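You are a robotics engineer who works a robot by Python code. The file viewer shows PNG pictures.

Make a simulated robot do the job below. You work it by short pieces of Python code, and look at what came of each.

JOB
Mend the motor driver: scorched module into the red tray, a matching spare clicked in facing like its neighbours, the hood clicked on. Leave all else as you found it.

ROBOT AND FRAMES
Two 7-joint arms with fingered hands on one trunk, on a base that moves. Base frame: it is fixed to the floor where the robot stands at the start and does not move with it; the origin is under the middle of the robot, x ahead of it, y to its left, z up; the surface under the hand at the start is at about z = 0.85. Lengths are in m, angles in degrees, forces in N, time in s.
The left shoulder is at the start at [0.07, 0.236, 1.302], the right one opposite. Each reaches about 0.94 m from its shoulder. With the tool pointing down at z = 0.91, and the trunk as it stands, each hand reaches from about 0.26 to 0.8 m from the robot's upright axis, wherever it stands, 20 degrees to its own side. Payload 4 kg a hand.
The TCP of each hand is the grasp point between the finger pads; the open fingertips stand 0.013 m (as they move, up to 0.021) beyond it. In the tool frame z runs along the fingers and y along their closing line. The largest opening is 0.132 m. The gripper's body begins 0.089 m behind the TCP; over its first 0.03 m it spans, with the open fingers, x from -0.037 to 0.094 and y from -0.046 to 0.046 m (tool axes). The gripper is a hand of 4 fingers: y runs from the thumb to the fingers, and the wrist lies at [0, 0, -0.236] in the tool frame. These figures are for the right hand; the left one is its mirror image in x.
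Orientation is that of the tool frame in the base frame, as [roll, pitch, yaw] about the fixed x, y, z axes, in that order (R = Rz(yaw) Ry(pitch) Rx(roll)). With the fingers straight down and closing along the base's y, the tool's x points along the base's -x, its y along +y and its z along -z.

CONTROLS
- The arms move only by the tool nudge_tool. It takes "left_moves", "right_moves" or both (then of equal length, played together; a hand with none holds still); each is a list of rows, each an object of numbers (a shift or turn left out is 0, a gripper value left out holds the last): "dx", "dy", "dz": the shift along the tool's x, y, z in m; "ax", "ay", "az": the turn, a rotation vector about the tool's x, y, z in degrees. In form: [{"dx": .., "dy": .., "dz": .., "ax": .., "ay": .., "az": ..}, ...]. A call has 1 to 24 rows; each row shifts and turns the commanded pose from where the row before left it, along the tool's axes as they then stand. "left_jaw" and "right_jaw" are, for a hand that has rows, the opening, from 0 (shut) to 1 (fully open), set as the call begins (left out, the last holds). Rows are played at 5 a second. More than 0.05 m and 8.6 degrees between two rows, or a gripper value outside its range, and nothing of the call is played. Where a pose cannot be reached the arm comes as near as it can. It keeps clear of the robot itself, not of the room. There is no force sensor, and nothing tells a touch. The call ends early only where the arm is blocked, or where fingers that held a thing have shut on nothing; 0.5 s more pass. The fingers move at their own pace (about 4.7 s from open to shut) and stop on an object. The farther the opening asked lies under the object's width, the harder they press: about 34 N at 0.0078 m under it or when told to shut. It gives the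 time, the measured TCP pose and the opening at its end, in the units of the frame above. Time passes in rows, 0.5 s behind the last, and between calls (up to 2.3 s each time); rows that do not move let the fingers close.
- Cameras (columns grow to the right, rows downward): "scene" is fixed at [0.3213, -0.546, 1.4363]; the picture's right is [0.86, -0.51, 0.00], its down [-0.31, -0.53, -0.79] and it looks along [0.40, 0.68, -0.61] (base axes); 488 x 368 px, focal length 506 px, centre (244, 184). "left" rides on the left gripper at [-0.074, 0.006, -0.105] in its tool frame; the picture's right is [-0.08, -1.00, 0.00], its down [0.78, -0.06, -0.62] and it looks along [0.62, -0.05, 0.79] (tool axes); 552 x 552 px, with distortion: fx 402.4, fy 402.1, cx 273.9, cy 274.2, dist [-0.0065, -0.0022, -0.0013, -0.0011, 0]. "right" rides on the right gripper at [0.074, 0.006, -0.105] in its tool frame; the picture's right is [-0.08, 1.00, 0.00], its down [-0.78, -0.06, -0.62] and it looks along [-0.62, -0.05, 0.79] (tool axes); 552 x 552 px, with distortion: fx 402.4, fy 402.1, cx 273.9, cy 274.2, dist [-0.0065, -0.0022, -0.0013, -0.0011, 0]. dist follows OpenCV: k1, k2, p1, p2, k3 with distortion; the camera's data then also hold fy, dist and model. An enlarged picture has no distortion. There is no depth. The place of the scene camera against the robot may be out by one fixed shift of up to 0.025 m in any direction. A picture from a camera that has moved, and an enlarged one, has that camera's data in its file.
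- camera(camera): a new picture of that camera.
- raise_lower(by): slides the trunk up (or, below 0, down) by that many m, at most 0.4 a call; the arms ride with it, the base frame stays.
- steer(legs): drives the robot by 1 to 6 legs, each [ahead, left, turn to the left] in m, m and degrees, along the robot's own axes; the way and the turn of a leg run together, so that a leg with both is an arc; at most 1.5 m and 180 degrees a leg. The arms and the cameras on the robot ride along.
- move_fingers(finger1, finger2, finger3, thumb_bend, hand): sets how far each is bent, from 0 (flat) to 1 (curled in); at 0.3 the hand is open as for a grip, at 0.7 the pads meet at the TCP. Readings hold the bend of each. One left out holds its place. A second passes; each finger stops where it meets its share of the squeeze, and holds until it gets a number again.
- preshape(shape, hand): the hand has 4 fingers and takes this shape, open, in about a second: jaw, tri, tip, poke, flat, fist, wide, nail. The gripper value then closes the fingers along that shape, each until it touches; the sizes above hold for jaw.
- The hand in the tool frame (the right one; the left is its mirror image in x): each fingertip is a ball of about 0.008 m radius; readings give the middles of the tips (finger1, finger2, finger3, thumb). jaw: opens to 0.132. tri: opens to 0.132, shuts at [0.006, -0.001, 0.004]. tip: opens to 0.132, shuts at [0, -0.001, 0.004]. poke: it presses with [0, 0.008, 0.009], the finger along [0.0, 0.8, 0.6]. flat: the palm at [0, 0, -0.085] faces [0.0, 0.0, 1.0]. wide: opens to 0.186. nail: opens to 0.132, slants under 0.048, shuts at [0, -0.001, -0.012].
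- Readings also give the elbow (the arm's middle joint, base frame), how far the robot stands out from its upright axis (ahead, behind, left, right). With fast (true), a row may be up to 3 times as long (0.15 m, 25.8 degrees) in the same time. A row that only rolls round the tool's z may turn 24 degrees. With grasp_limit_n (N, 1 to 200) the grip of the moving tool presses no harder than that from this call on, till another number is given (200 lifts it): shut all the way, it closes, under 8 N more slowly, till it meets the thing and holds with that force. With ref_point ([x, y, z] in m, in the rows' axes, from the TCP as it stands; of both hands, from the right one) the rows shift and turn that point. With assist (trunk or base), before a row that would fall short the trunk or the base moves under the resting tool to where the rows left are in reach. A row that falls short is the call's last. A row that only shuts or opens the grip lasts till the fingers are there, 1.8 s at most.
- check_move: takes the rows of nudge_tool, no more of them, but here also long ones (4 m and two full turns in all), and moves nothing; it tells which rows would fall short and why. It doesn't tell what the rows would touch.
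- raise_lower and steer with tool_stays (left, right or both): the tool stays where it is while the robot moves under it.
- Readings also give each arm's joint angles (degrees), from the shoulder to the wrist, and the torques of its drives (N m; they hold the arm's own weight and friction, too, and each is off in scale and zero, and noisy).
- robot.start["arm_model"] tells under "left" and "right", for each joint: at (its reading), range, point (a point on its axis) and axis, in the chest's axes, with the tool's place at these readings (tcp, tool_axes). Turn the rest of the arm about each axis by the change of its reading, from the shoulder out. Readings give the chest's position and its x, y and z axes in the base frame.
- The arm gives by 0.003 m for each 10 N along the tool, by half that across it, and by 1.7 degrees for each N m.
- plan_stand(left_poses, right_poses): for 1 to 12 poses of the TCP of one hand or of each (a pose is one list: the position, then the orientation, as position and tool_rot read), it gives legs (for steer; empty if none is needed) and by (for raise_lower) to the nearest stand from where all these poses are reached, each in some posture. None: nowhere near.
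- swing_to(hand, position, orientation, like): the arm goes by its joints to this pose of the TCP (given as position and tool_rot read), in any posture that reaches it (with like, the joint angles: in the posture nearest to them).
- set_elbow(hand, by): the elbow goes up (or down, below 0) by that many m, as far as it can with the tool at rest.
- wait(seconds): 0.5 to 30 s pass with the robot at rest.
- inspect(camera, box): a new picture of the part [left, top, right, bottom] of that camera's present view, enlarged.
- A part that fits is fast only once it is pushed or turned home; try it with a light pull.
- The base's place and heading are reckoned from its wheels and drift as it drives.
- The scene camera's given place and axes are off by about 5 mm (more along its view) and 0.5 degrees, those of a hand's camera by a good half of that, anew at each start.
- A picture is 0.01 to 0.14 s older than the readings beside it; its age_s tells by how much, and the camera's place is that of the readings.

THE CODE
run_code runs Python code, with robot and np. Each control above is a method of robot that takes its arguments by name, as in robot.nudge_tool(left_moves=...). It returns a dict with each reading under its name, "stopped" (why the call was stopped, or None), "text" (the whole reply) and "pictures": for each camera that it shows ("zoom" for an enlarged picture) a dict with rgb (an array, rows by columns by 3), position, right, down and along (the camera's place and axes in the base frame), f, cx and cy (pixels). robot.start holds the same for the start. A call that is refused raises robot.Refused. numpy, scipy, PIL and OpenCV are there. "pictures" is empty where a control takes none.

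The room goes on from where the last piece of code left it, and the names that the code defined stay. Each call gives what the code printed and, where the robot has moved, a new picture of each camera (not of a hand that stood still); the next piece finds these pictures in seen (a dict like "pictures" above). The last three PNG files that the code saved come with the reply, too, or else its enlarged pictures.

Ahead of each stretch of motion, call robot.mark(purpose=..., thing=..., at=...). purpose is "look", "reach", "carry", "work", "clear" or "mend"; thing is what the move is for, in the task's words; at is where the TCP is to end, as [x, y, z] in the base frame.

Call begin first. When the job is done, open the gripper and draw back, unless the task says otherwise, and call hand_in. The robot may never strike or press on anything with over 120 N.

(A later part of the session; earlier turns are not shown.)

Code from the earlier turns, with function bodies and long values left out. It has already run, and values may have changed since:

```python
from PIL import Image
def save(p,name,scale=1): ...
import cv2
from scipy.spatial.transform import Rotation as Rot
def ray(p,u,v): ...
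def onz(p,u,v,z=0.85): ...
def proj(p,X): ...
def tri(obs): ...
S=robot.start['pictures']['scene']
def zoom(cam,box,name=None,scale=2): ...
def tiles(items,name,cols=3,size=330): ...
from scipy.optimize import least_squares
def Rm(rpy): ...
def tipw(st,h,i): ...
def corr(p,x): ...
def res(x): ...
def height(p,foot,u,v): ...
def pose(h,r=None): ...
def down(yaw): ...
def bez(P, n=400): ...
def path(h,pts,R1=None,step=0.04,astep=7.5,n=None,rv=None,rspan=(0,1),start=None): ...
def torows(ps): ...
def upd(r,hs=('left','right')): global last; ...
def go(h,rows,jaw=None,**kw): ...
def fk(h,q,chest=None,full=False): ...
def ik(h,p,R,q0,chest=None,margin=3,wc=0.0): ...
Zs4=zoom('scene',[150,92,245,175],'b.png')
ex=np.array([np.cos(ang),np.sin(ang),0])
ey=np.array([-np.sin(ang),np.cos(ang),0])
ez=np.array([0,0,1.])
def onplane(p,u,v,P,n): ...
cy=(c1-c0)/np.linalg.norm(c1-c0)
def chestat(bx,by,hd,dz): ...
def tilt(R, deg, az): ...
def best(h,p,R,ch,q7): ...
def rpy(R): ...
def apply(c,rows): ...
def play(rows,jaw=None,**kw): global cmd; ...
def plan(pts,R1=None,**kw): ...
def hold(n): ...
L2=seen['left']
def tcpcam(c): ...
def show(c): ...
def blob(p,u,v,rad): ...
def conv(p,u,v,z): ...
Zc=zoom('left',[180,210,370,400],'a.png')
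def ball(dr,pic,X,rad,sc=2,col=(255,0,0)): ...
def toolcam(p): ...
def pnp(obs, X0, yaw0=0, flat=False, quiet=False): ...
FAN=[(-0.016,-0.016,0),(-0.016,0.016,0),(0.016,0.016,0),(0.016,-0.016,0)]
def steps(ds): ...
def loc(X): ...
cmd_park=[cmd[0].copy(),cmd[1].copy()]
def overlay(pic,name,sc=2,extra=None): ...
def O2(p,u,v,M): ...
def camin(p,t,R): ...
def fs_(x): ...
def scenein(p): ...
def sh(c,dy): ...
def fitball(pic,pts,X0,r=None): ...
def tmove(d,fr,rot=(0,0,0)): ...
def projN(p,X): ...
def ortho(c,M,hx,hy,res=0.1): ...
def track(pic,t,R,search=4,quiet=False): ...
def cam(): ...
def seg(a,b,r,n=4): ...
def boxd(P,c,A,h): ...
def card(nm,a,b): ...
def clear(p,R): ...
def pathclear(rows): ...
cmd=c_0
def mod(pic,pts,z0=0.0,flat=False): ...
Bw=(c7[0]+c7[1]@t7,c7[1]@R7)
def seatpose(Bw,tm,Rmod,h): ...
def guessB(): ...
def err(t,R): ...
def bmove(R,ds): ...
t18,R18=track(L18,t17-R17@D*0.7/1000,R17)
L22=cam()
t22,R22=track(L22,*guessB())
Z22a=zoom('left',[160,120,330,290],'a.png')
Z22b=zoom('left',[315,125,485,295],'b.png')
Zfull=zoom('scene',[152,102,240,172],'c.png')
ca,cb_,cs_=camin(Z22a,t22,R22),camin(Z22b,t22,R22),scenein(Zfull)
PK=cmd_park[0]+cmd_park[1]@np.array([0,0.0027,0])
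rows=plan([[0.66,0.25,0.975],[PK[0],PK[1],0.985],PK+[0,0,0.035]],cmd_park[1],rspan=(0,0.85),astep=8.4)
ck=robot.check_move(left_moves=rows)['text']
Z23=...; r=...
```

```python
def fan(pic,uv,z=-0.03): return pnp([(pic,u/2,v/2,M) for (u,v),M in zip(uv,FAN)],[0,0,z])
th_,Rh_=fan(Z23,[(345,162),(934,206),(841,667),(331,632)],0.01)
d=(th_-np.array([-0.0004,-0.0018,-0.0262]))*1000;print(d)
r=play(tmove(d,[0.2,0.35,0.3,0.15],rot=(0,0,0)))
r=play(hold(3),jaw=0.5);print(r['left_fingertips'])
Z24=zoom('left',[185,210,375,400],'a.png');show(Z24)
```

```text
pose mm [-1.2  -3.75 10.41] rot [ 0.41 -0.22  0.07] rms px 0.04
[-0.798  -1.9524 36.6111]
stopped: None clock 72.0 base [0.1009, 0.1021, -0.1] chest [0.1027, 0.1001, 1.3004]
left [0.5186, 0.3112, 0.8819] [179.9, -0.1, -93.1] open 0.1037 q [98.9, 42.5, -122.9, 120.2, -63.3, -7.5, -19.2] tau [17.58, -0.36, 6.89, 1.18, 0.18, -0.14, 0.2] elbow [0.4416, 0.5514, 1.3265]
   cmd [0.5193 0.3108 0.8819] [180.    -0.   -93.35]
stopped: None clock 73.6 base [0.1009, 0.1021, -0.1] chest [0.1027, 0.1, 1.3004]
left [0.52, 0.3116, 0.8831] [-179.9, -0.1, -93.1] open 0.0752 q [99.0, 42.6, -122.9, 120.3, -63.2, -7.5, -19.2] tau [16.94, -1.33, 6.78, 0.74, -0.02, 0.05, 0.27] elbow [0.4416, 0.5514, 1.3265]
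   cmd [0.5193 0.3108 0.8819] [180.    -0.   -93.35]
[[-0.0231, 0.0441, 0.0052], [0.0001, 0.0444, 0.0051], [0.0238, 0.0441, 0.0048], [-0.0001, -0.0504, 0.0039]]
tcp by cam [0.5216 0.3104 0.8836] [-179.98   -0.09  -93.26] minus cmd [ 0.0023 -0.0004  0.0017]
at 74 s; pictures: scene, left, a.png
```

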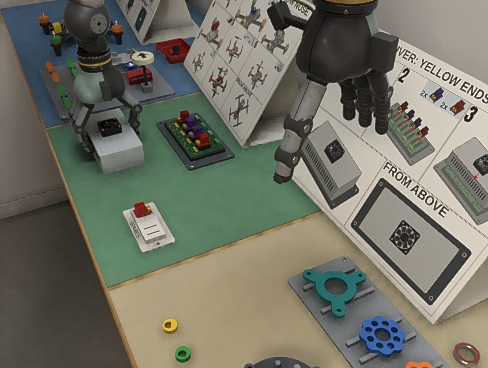

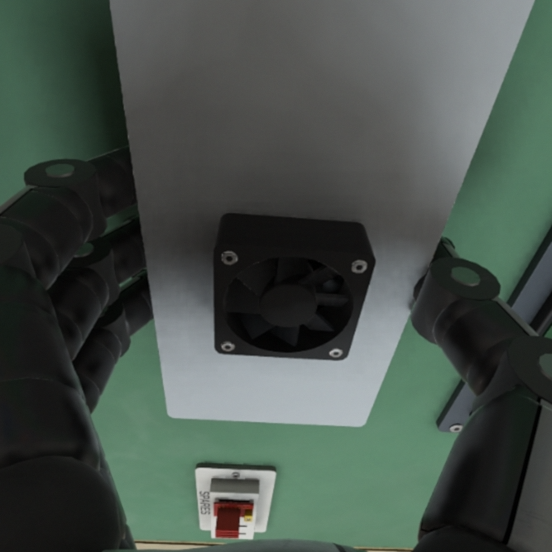

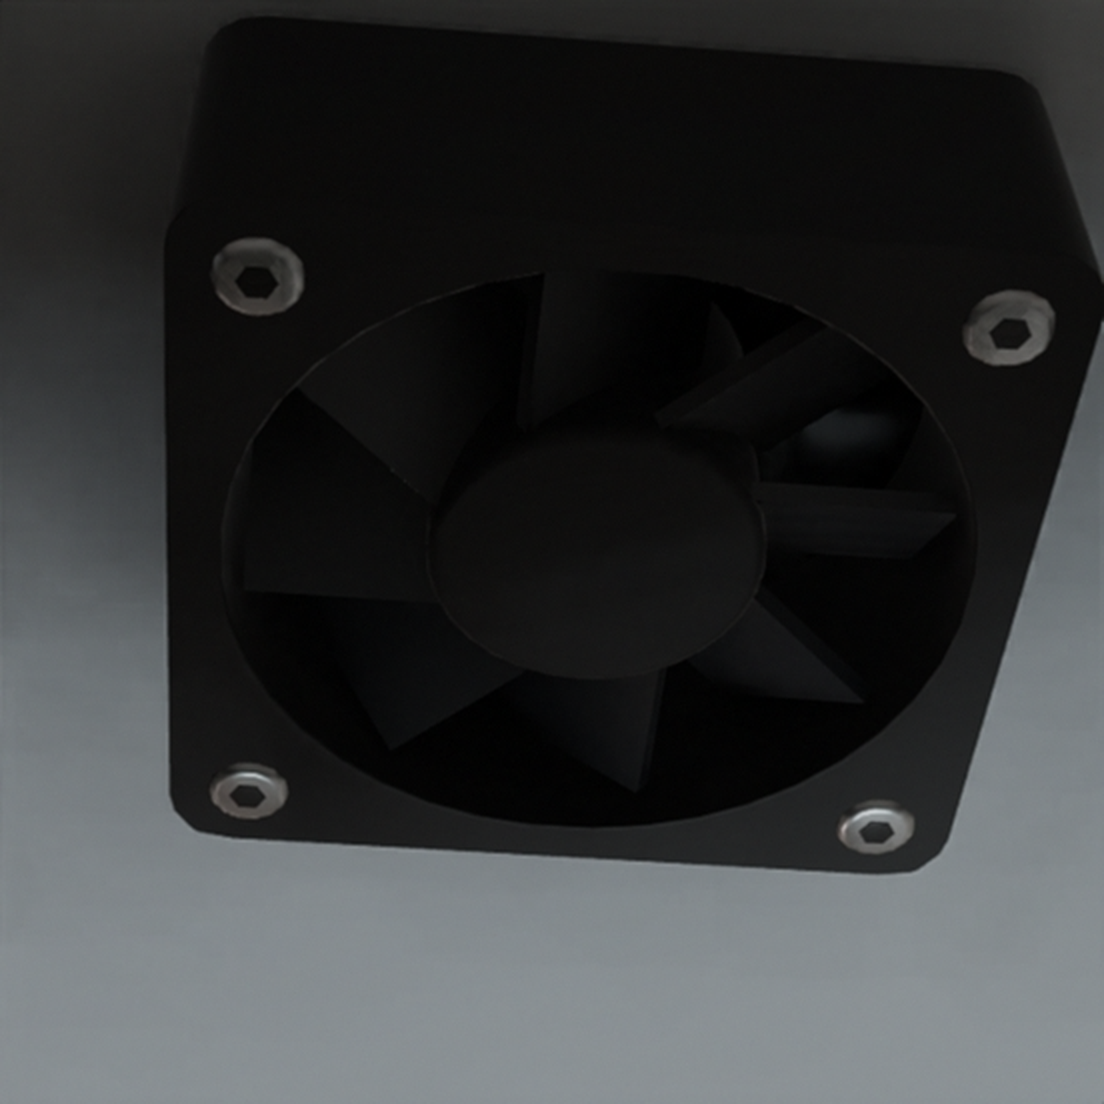

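```python
th_,Rh_=fan(Z24,[(257,282),(1010,334),(877,832),(248,796)])
H2=fan(Zc,[(183,277),(945,328),(829,832),(196,795)])
Hw=(np.array([0.677,0.2555,0.888])+down(-93.35)@H2[0],down(-93.35)@H2[1]);print(Hw[0],Bw[0],rpy(Hw[1]),rpy(Bw[1]))
HR=Hw[1]@Rh_.T;HP=Hw[0]-HR@th_;print(HP,rpy(HR))
rows=plan([cmd[0]+[0,0,0.075],[0.60,0.283,0.972],HP+[0,0,0.08],HP+[0,0,0.05],HP+[0,0,0.02]],HR,step=0.022)
c=cmd
for r_ in rows: c=apply(c,[r_]);print(((c[0]-HP)*1000).round(1),end=' ')
ck=robot.check_move(left_moves=rows)['text'];print(len(rows),ck)
```

```text
pose mm [ -0.02  -3.69 -25.75] rot [ 0.24 -0.05  0.21] rms px 0.03
pose mm [ -0.34   0.46 -26.26] rot [ 0.55 -0.03 -0.12] rms px 0.06
[0.6766 0.2559 0.9143] [0.6773 0.2587 0.8567] [np.float64(0.5517788069022178), np.float64(0.024467383504441786), np.float64(-93.23324518509997)] [np.float64(0.2667259419544087), np.float64(-0.08409974955625271), np.float64(-3.4681287029399956)]
[0.673  0.256  0.8885] [np.float64(-179.68508451016854), np.float64(-0.028220146079106136), np.float64(-93.02722248807717)]
[-153.7   54.8   -1.2] [-153.7   54.8   14.8] [-152.8   54.5   36.2] [-146.8   52.4   56.5] [-131.4   47.1   70.1] [-112.1   40.4   76.2] [-92.   33.5  79.3] [-71.9  26.3  81.3] [-51.8  19.1  82.1] [-31.6  11.7  81.4] [-11.9   4.4  77.8] [ 0.   0.  62.9] [ 0.   0.  41.4] [ 0.   0.  25.4] [ 0.  0. 20.] 15 every row is in reach
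left fingertips at the last pose, as now bent (base frame): [[0.63, 0.281, 0.903], [0.628, 0.258, 0.903], [0.627, 0.235, 0.903], [0.722, 0.253, 0.905]]
at 74 s; pictures: scene
```

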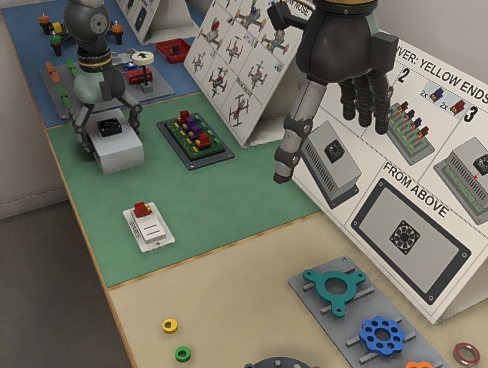

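```python
HP=HP+[0.0005,-0.0005,0]
rows=plan([cmd[0]+[0,0,0.075],[0.60,0.283,0.968],HP+[0,0,0.078],HP+[0,0,0.05],HP+[0,0,0.02]],HR,step=0.022)
robot.mark(purpose='carry',thing='hood',at=list(HP))
r=play(rows);L25=cam();show(L25);Z25=zoom('left',[185,210,375,400],'a.png');Zs25=zoom('scene',[150,92,245,175],'b.png')
W=Image.new('RGB',(1104,552));W.paste(Image.fromarray(L2['rgb']),(0,0));W.paste(Image.fromarray(L25['rgb']),(552,0));W.save('c.png')
```

```text
stopped: None clock 77.0 base [0.1009, 0.1021, -0.1] chest [0.1045, 0.0986, 1.3019]
left [0.6727, 0.2554, 0.9091] [-179.7, 0.3, -93.2] open 0.0751 q [98.9, 24.1, -119.4, 87.0, -64.5, 8.8, -30.2] tau [23.21, -0.22, 7.81, -1.38, 0.18, -0.09, 0.22] elbow [0.4956, 0.4495, 1.3385]
   cmd [0.6735 0.2555 0.9085] [-179.69   -0.03  -93.03]
tcp by cam [0.675  0.2542 0.9089] [-179.57    0.14  -93.17] minus cmd [ 0.0015 -0.0013  0.0004]
at 77 s; pictures: scene, left, a.png, b.png, c.png
```

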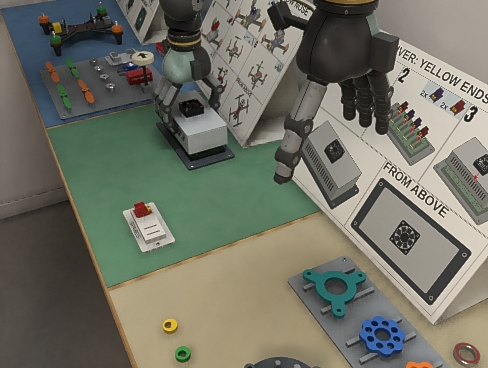

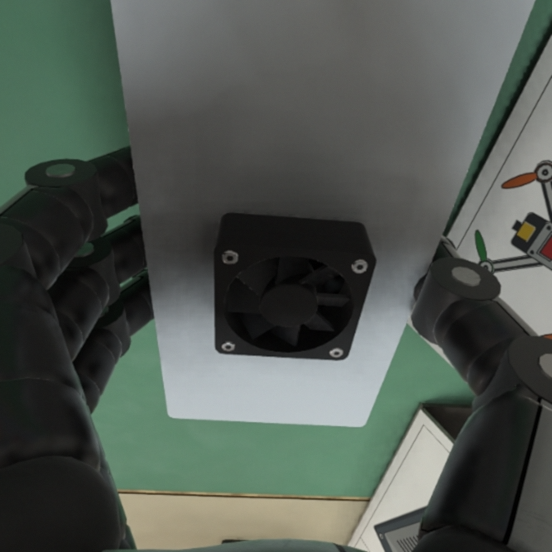

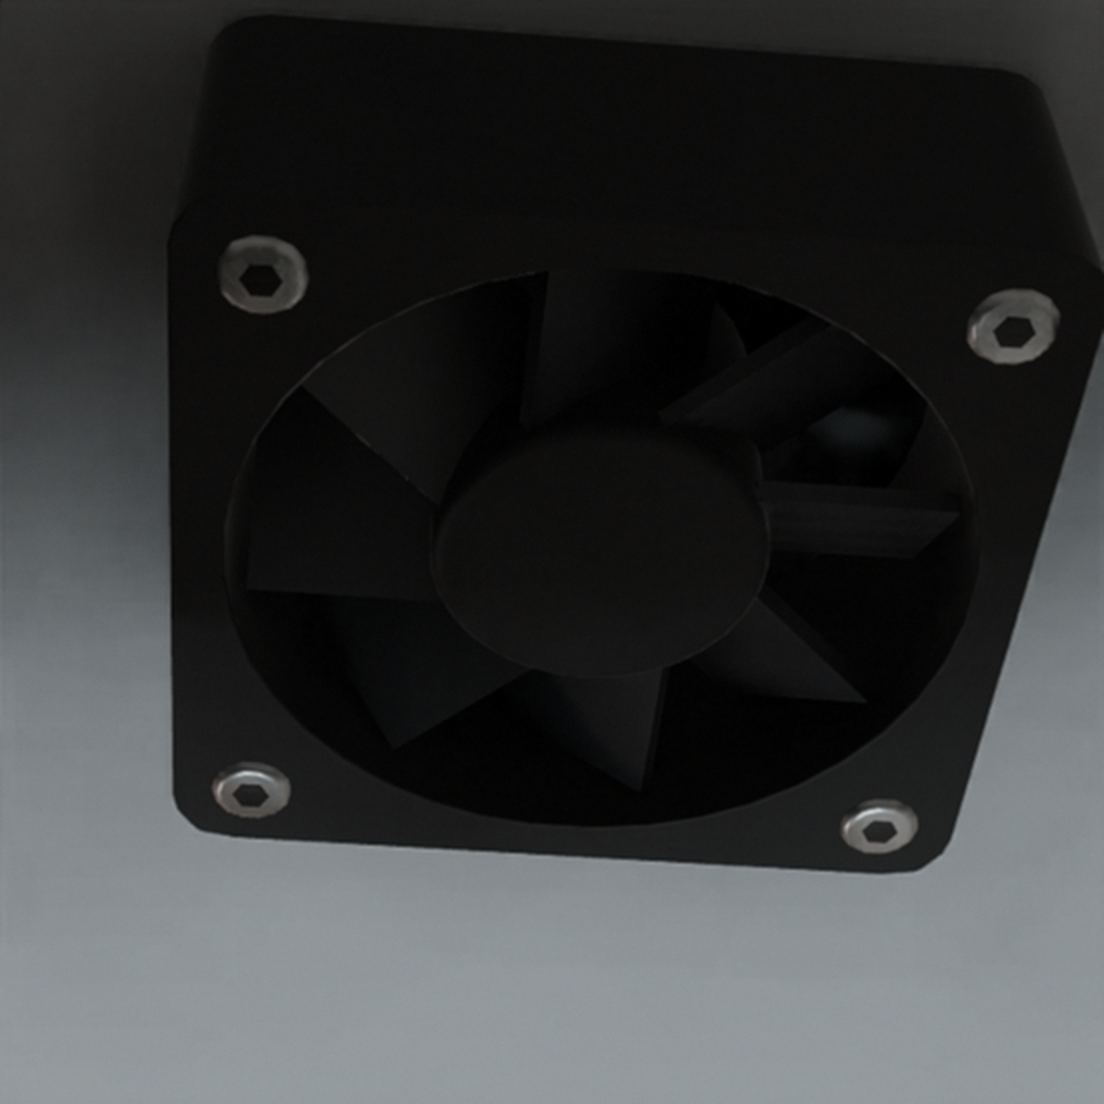

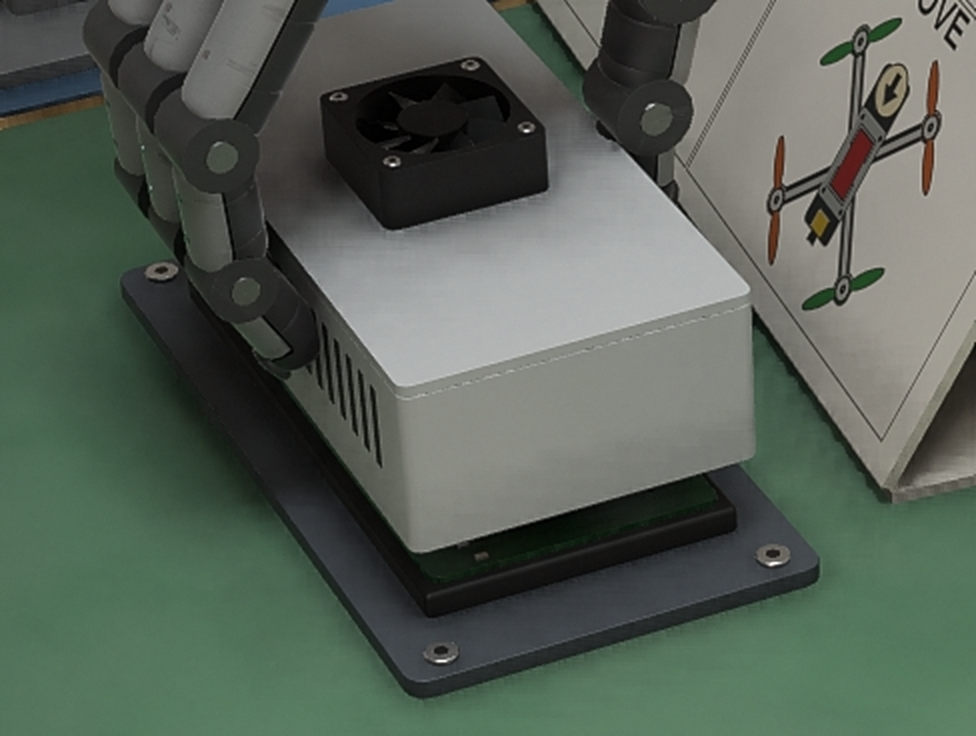

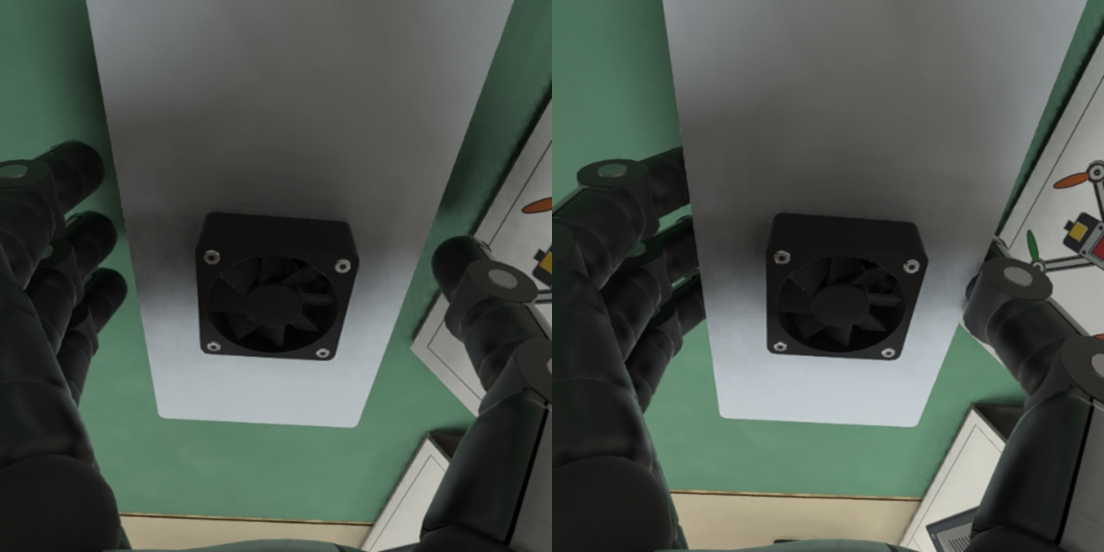

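```python
th_,Rh_=fan(Z25,[(261,280),(1014,332),(880,831),(251,795)])
Sref=scenein(Zs4)
refpts=[((346,179),57.5),((476,147),57.5),((531,211),57.5),((399,244),57.5),((407,469),41.2),((751,374),41.2),((424,631),-1.5),((756,536),-1.5)]
HX=np.array([onz(Sref,u/2,v/2,z/1000) for (u,v),z in refpts]);print((HX*1000).round(1))
def match(a,b,uv,guess,rad=7,srch=8):
    A=cv2.getRectSubPix(a['rgb'].astype(np.float32).mean(2),(2*rad+1,2*rad+1),(uv[0]-0.5,uv[1]-0.5));Bm=cv2.getRectSubPix(b['rgb'].astype(np.float32).mean(2),(2*(rad+srch)+1,)*2,(guess[0]-0.5,guess[1]-0.5))
    A=cv2.resize(A,None,fx=8,fy=8,interpolation=cv2.INTER_CUBIC);Bm=cv2.resize(Bm,None,fx=8,fy=8,interpolation=cv2.INTER_CUBIC)
    m=cv2.matchTemplate(Bm,A,cv2.TM_CCOEFF_NORMED);i,j=np.unravel_index(m.argmax(),m.shape);return np.array(guess)+[j/8-srch,i/8-srch],m.max()
# seat frame: board axes; hood frame of the fan fit is turned by -90 degrees
Rf=Rot.from_euler('z',-90,degrees=True).as_matrix();F0=np.array([0,0,0.0575])
def camat(pic,H,x):
    q=camin(pic,*H);Rx=Rot.from_rotvec(np.radians(x[3:])).as_matrix()
    q['position']=Rx@(Rf@q['position']+F0)+x[:3]/1000
    for k in('right','down','along'): q[k]=Rx@Rf@q[k]
    return q
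c2_=camat(L2,H2,np.zeros(6));zm=-0.0065
pc=onz(c2_,411.5,348,zm+0.002);yc=Rot.from_euler('z',3.35,degrees=True).as_matrix()@cy;nc=np.cross(yc,np.cross(yc,ez)*0.5+ez*0.866)
FP=[((429,433),onz(c2_,429,433,zm+0.002),7),((526,207),onplane(c2_,526,207,pc,nc),7),((431,453),onz(c2_,431,453,zm+0.012),6)]
def hooderr(Lp,Zs,H,x0):
    S_=scenein(Zs);so=[]
    for ((u,v),z),X in list(zip(refpts,HX))[:5]:
        uv,q=match(Zs4,Zs,(u/2,v/2),proj(S_,X+np.array(x0)/1000),rad=6 if z>50 else 10)
        if q>0.8: so.append((X,uv))
    c=camat(Lp,H,np.r_[x0,0,0,0]);ho=[]
    for uv0,X,rad in FP:
        uv,q=match(L2,Lp,uv0,proj(c,X),rad,6)
        if q>0.8: ho.append((X,uv))
    def f(x):
        Rx=Rot.from_rotvec(np.radians(x[3:])).as_matrix();c=camat(Lp,H,x)
        return np.concatenate([(proj(S_,Rx@X+x[:3]/1000)-uv)/0.2 for X,uv in so]+[(proj(c,X)-uv)/0.8 for X,uv in ho]+[x[3:]/0.3])
    s=least_squares(f,np.r_[x0,0,0,0]+1e-3);print('hood offset (board mm)',s.x[:3].round(2),'rot',s.x[3:].round(2),len(so),len(ho),'rms',np.sqrt(np.mean(s.fun**2)).round(2),'sd',np.sqrt(np.diag(np.linalg.inv(s.jac.T@s.jac))).round(2));return s.x
x=hooderr(L25,Zs25,(th_,Rh_),[0,0,20.])
pa,Ra=tcpcam(L2);pb,Rb=tcpcam(L25);bt=np.array([0,0,-0.059]);print('by readings',((pb+Rb@(th_+Rh_@bt))-(pa+Ra@(H2[0]+H2[1]@bt)))*1000)
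```

```text
pose mm [ -0.1   -3.85 -25.72] rot [0.2  0.02 0.24] rms px 0.02
[[-16.3  14.5  57.5]
 [ 15.5  14.2  57.5]
 [ 15.3 -18.1  57.5]
 [-16.4 -17.6  57.5]
 [-40.6 -78.6  41.2]
 [ 40.5 -78.7  41.2]
 [-40.  -78.6  -1.5]
 [ 40.3 -79.2  -1.5]]
hood offset (board mm) [ 0.56  0.05 21.1 ] rot [ 0.22 -0.29 -0.07] 5 3 rms 0.59 sd [0.16 0.23 0.16 0.07 0.09 0.06]
by readings [ 0.7946 -0.4475 20.2629]
at 77 s; pictures: none, as the robot has not moved
```

```python
def wsteps(ds): return steps([(d[0]*ex+d[1]*ey+d[2]*ez)/1000 for d in ds])
r=play(wsteps([[-0.2,0,-4],[-0.1,0,-5],[0,0,-3]]))
L26=cam();show(L26);Zs26=zoom('scene',[150,92,245,175],'b.png');x=hooderr(L26,Zs26,(th_,Rh_),[0,0,9.])
```

```text
stopped: None clock 77.9 base [0.1009, 0.1021, -0.1] chest [0.1045, 0.0986, 1.3019]
left [0.6723, 0.2541, 0.8956] [-179.7, 0.3, -93.2] open 0.0751 q [97.6, 23.8, -119.7, 86.3, -63.6, 8.0, -30.5] tau [22.98, -0.29, 7.66, -1.12, 0.14, -0.18, 0.24] elbow [0.4948, 0.4523, 1.3299]
   cmd [0.6732 0.2555 0.8965] [-179.69   -0.03  -93.03]
tcp by cam [0.674  0.2551 0.896 ] [-179.67    0.16  -93.33] minus cmd [ 0.0008 -0.0004 -0.0005]
hood offset (board mm) [-0.07 -0.15  8.8 ] rot [ 0.24 -0.28 -0.08] 5 3 rms 0.39 sd [0.16 0.22 0.16 0.07 0.09 0.06]
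at 78 s; pictures: scene, left, b.png
```

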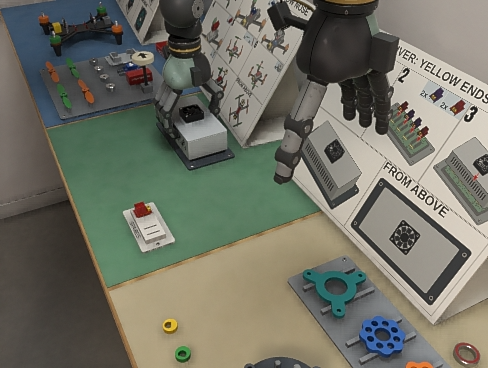

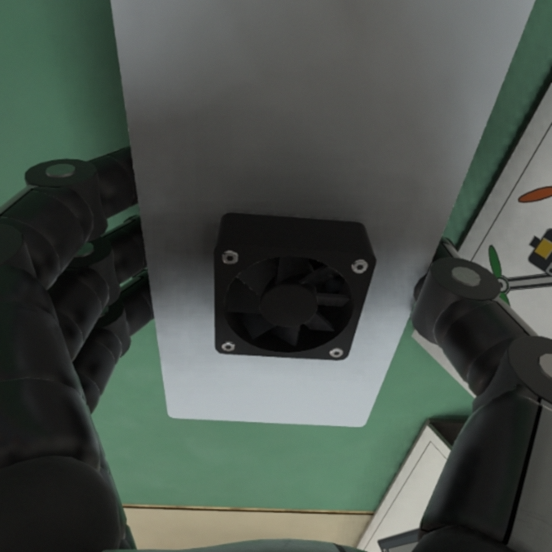

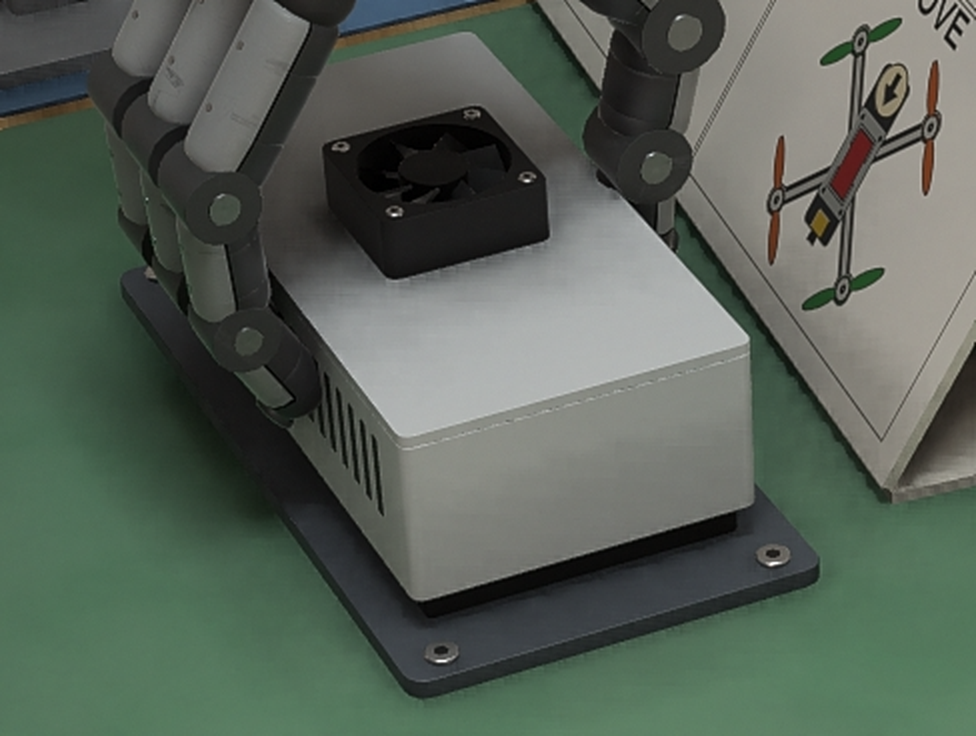

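```python
robot.mark(purpose='work',thing='hood',at=list(cmd[0]-[0,0,0.0088]))
r=play(wsteps([[0,0.1,-2],[0,0,-2.2],[0,0,-2.2],[0,0,-2.2],[0,0,-2],[0,0,-1.7]]))
L27=cam();show(L27);Zs27=zoom('scene',[150,92,245,175],'b.png');Z27=zoom('left',[185,210,375,400],'a.png')
UV25=[(261,280),(1014,332),(880,831),(251,795)]
def fanauto(Z): return fan(Z,[tuple(2*match(Z25,Z,(u/2,v/2),(u/2,v/2),24,25)[0]) for u,v in UV25])
H=fanauto(Z27);x=hooderr(L27,Zs27,H,[0,0,1.5])
```

```text
stopped: None clock 79.5 base [0.1009, 0.1021, -0.0] chest [0.1036, 0.0991, 1.3009]
left [0.6716, 0.2545, 0.8874] [-179.8, 0.1, -93.2] open 0.0751 q [96.5, 23.2, -120.0, 85.0, -63.1, 7.8, -31.1] tau [19.72, 0.0, 6.0, -1.53, 0.81, -0.46, 0.2] elbow [0.4998, 0.4498, 1.3244]
   cmd [0.6732 0.2556 0.8842] [-179.69   -0.03  -93.03]
tcp by cam [0.6739 0.2551 0.8876] [-179.89    0.02  -93.25] minus cmd [ 0.0007 -0.0005  0.0034]
pose mm [ -0.19  -3.83 -26.05] rot [0.02 0.14 0.21] rms px 0.01
hood offset (board mm) [-0.   -0.07  0.12] rot [ 0.09  0.04 -0.04] 5 3 rms 0.44 sd [0.16 0.21 0.16 0.07 0.09 0.06]
at 80 s; pictures: scene, left, b.png, a.png
```

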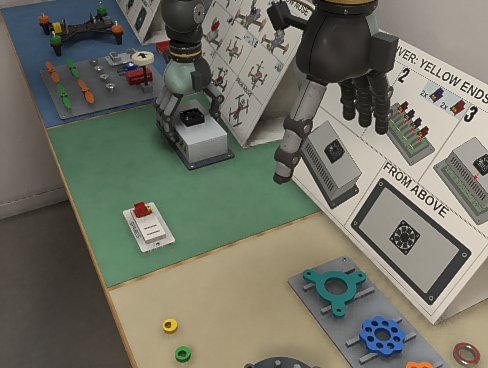

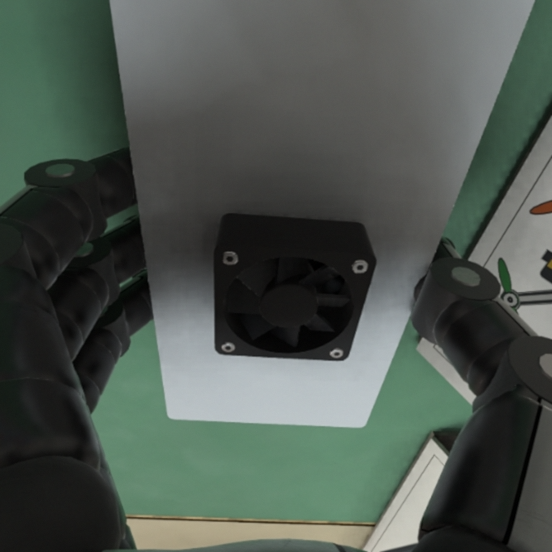

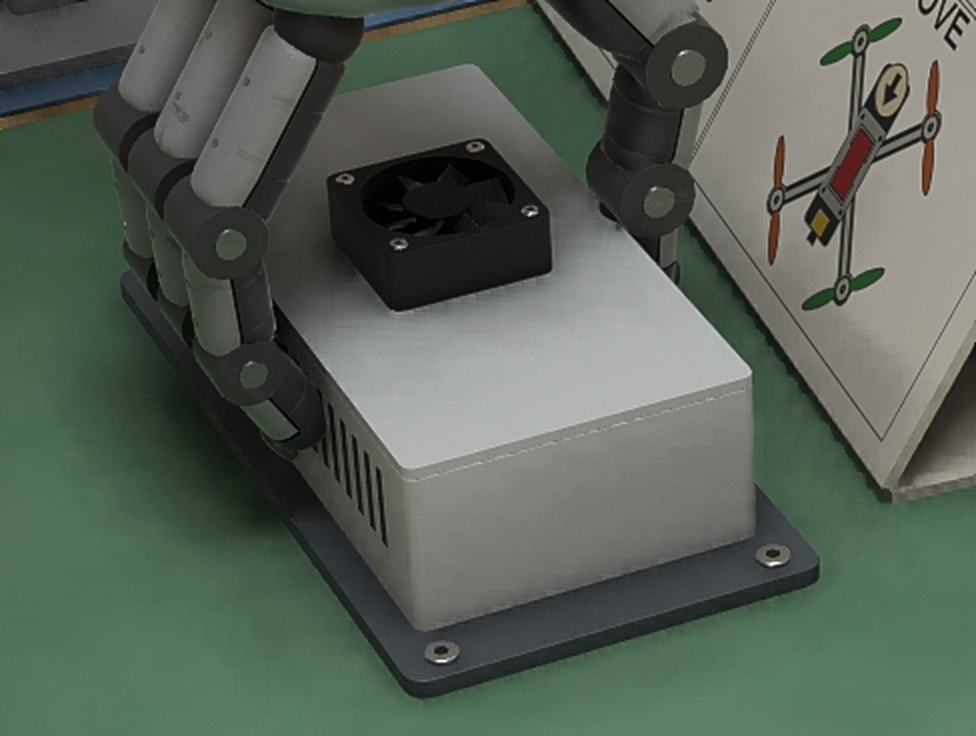

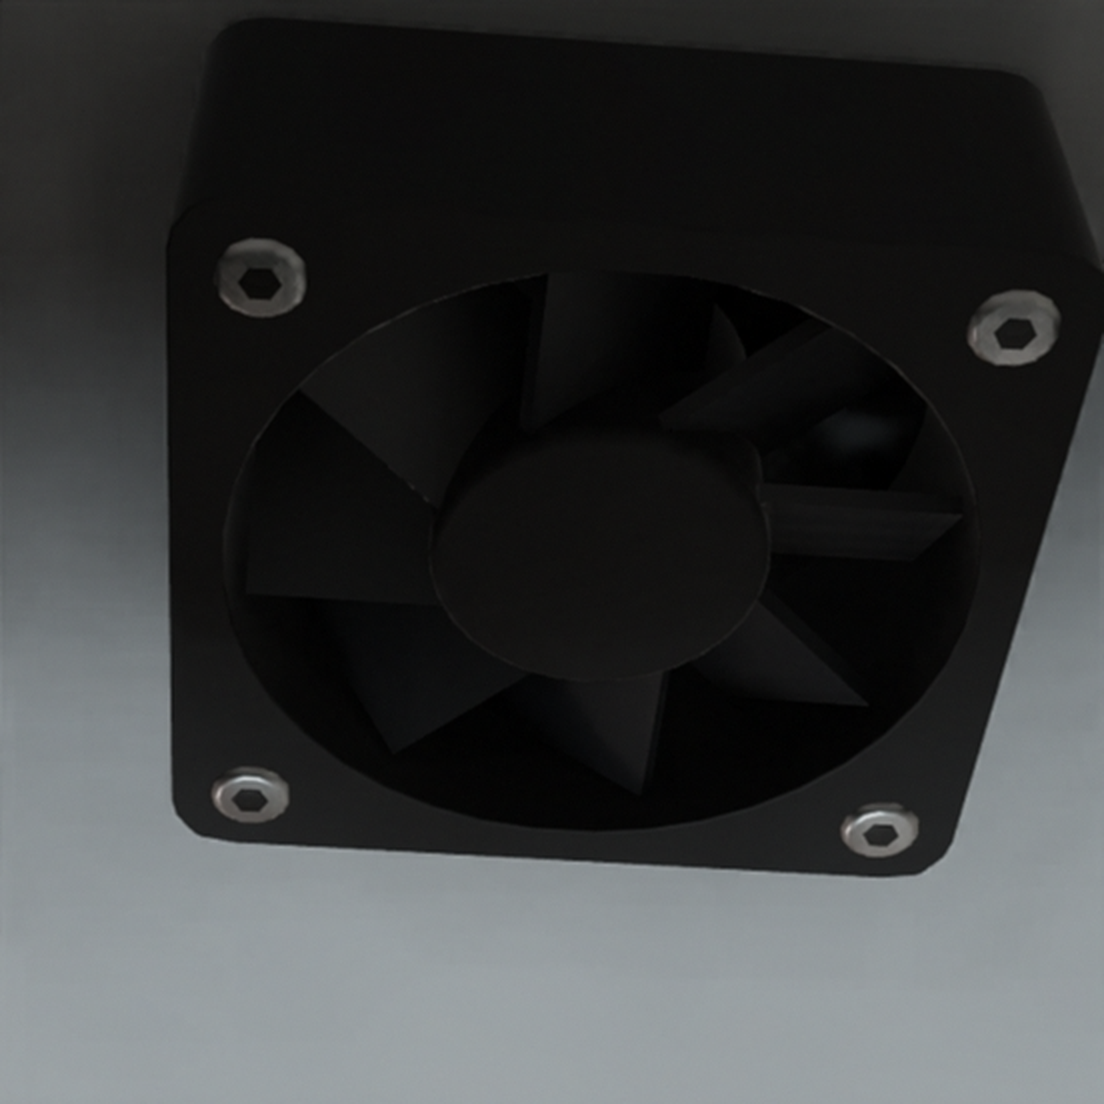

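```python
r=play(wsteps([[0,0,-1.5],[0,0,-1.0],[0,0,0],[0,0,3.0],[0,0,3.0],[0,0,1.6]]))
L28=cam();show(L28);Zs28=zoom('scene',[150,92,245,175],'b.png');Z28=zoom('left',[185,210,375,400])
H=fanauto(Z28);x=hooderr(L28,Zs28,H,[0,0,0.5])
```

```text
stopped: None clock 80.8 base [0.1009, 0.102, -0.1] chest [0.1045, 0.099, 1.3019]
left [0.6715, 0.2545, 0.8877] [-179.9, 0.0, -93.2] open 0.0748 q [96.7, 23.5, -119.8, 85.5, -63.2, 7.8, -30.9] tau [25.27, 0.93, 8.06, -1.04, -0.43, -0.33, 0.22] elbow [0.4983, 0.4475, 1.3264]
   cmd [0.6732 0.2556 0.8893] [-179.69   -0.03  -93.03]
tcp by cam [0.6738 0.2551 0.8879] [-179.98   -0.02  -93.26] minus cmd [ 0.0006 -0.0005 -0.0014]
pose mm [ -0.09  -3.91 -25.72] rot [0.09 0.11 0.21] rms px 0.01
hood offset (board mm) [ 0.02 -0.06  0.12] rot [ 0.07  0.03 -0.06] 5 3 rms 0.45 sd [0.16 0.21 0.16 0.07 0.09 0.06]
at 81 s; pictures: scene, b.png
```

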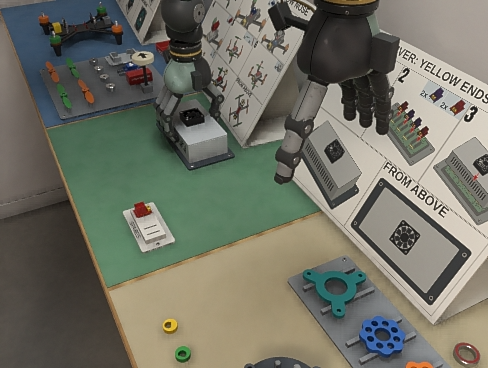

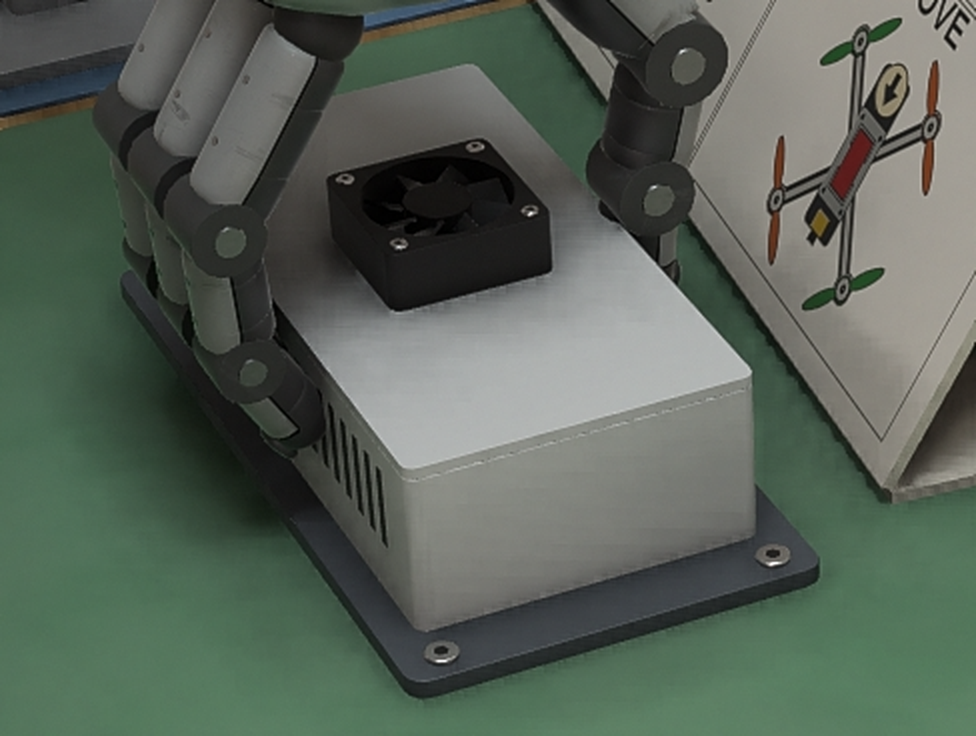

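```python
END=np.array([0.58,0.30,1.05])
robot.mark(purpose='clear',thing='hood',at=list(END))
r=play(hold(1),jaw=0.8);print(r['left_fingertips'])
rows=plan([cmd[0]+[0,0,0.07],cmd[0]+[0,0,0.12],END],step=0.035)
ck=robot.check_move(left_moves=rows)['text'];print(ck)
if r['left_opening']>0.095 and ck.startswith('every'):
    r=play(rows,jaw=1.0)
Zend=zoom('scene',[150,92,245,175],'a.png');Send=robot.camera(camera='scene')['pictures']['scene']
print([(match(Zs4,Zend,(u/2,v/2),(u/2,v/2),8)[0]-[u/2,v/2]).round(2) for u,v in [p for p,_ in refpts]+[(156,141),(472,65)]])
W=Image.new('RGB',(976,368));W.paste(Image.fromarray(S['rgb']),(0,0));W.paste(Image.fromarray(Send['rgb']),(488,0));W.resize((1464,552),Image.LANCZOS).save('b.png')
zoom('scene',[20,0,220,150],'c.png')
```

```text
stopped: None clock 82.6 base [0.1009, 0.1021, -0.1] chest [0.1037, 0.0982, 1.3017]
left [0.6733, 0.2555, 0.8908] [-179.6, 0.3, -93.2] open 0.1041 q [96.8, 23.6, -119.8, 85.7, -63.2, 7.5, -30.8] tau [22.22, -0.11, 7.28, -1.19, 0.12, -0.07, 0.22] elbow [0.4971, 0.4528, 1.3278]
   cmd [0.6732 0.2556 0.8893] [-179.69   -0.03  -93.03]
[[-0.0232, 0.0604, 0.0045], [-0.0001, 0.0604, 0.0058], [0.0226, 0.0617, 0.0057], [-0.0006, -0.0618, 0.0034]]
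every row is in reach
left fingertips at the last pose, as now bent (base frame): [[0.52, 0.326, 1.045], [0.519, 0.303, 1.044], [0.517, 0.28, 1.044], [0.641, 0.296, 1.046]]
stopped: None clock 84.9 base [0.1009, 0.1021, -0.1] chest [0.1035, 0.0987, 1.301]
left [0.5776, 0.3001, 1.0513] [-179.5, 0.2, -93.2] open 0.1321 q [119.8, 39.8, -117.1, 116.3, -73.5, 16.3, -19.6] tau [18.2, -2.83, 7.77, -2.29, 0.0, -0.02, 0.27] elbow [0.423, 0.5368, 1.4301]
   cmd [0.58 0.3  1.05] [-179.69   -0.03  -93.03]
[array([0.12, 0.  ]), array([0.12, 0.  ]), array([0., 0.]), array([-0.12,  0.12]), array([-0.12,  0.  ]), array([0.  , 0.12]), array([-0.25,  0.12]), array([0.  , 0.12]), array([0.12, 0.  ]), array([0.12, 0.  ])]
at 85 s; pictures: scene, left, a.png, b.png, c.png
```

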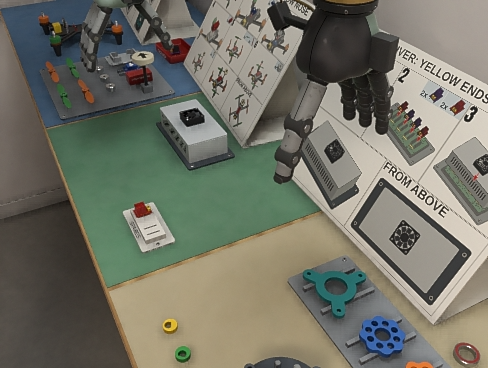

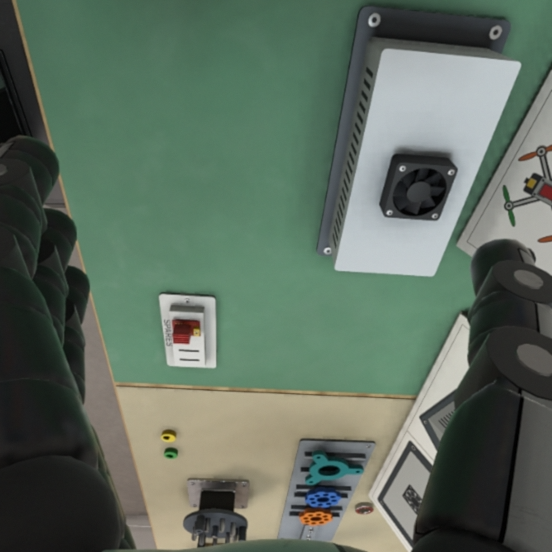

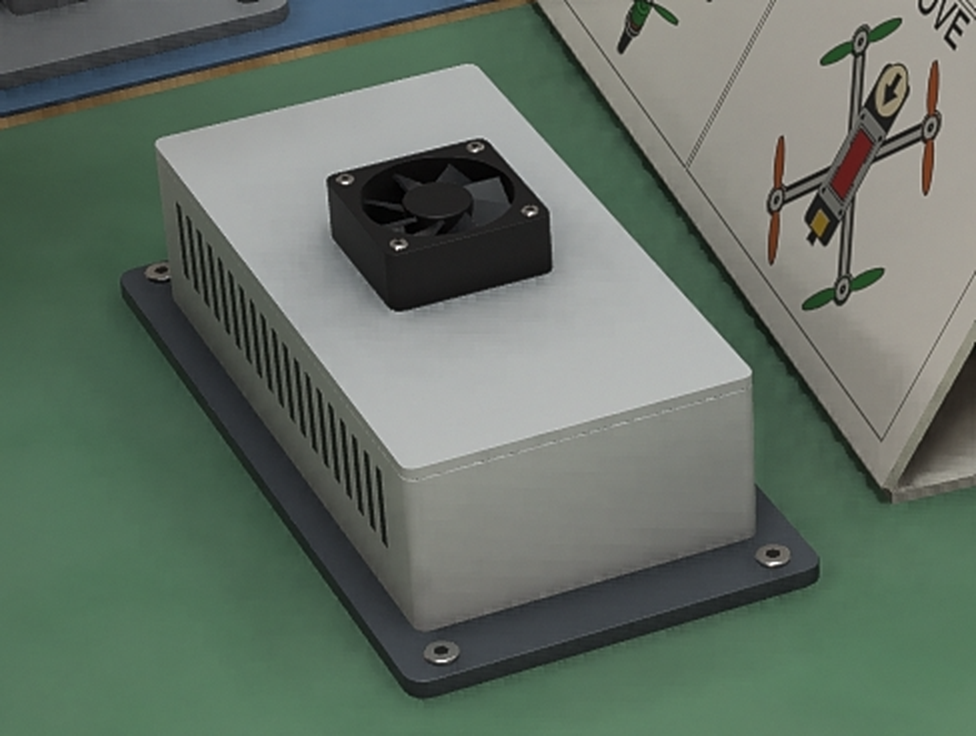

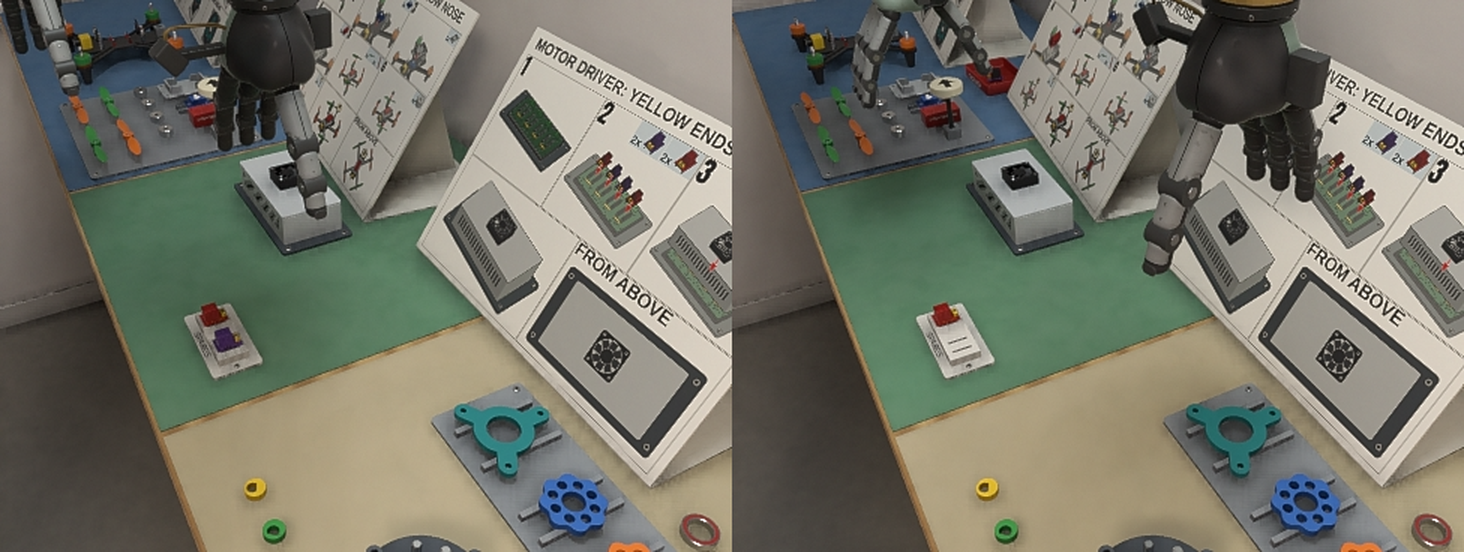

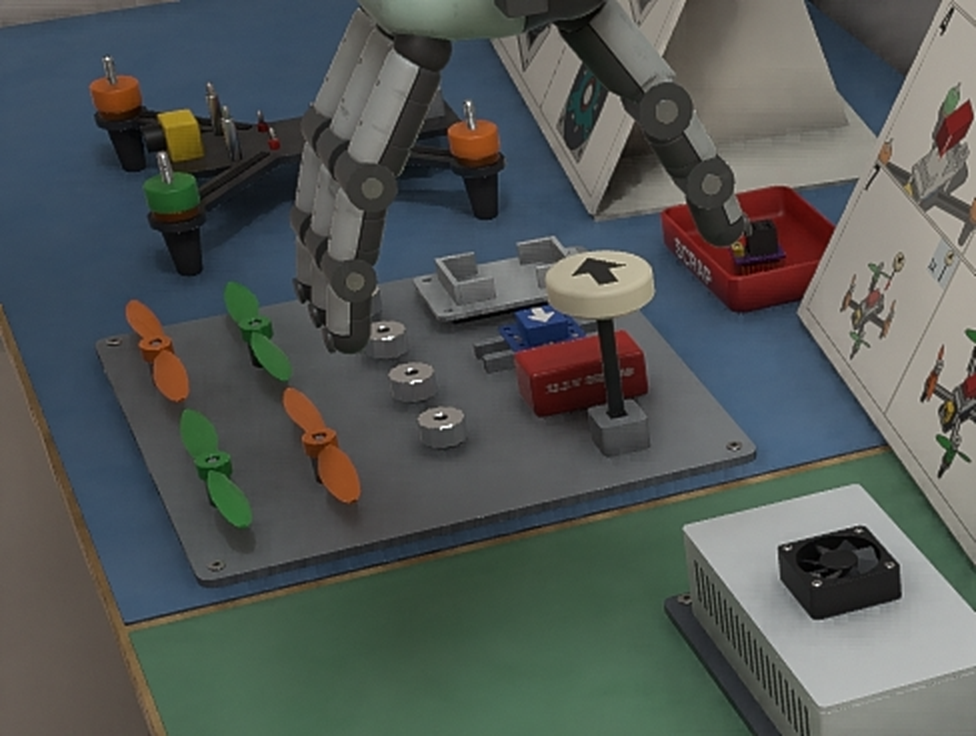

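Request:
hand_in()

```text
Handed in.
```

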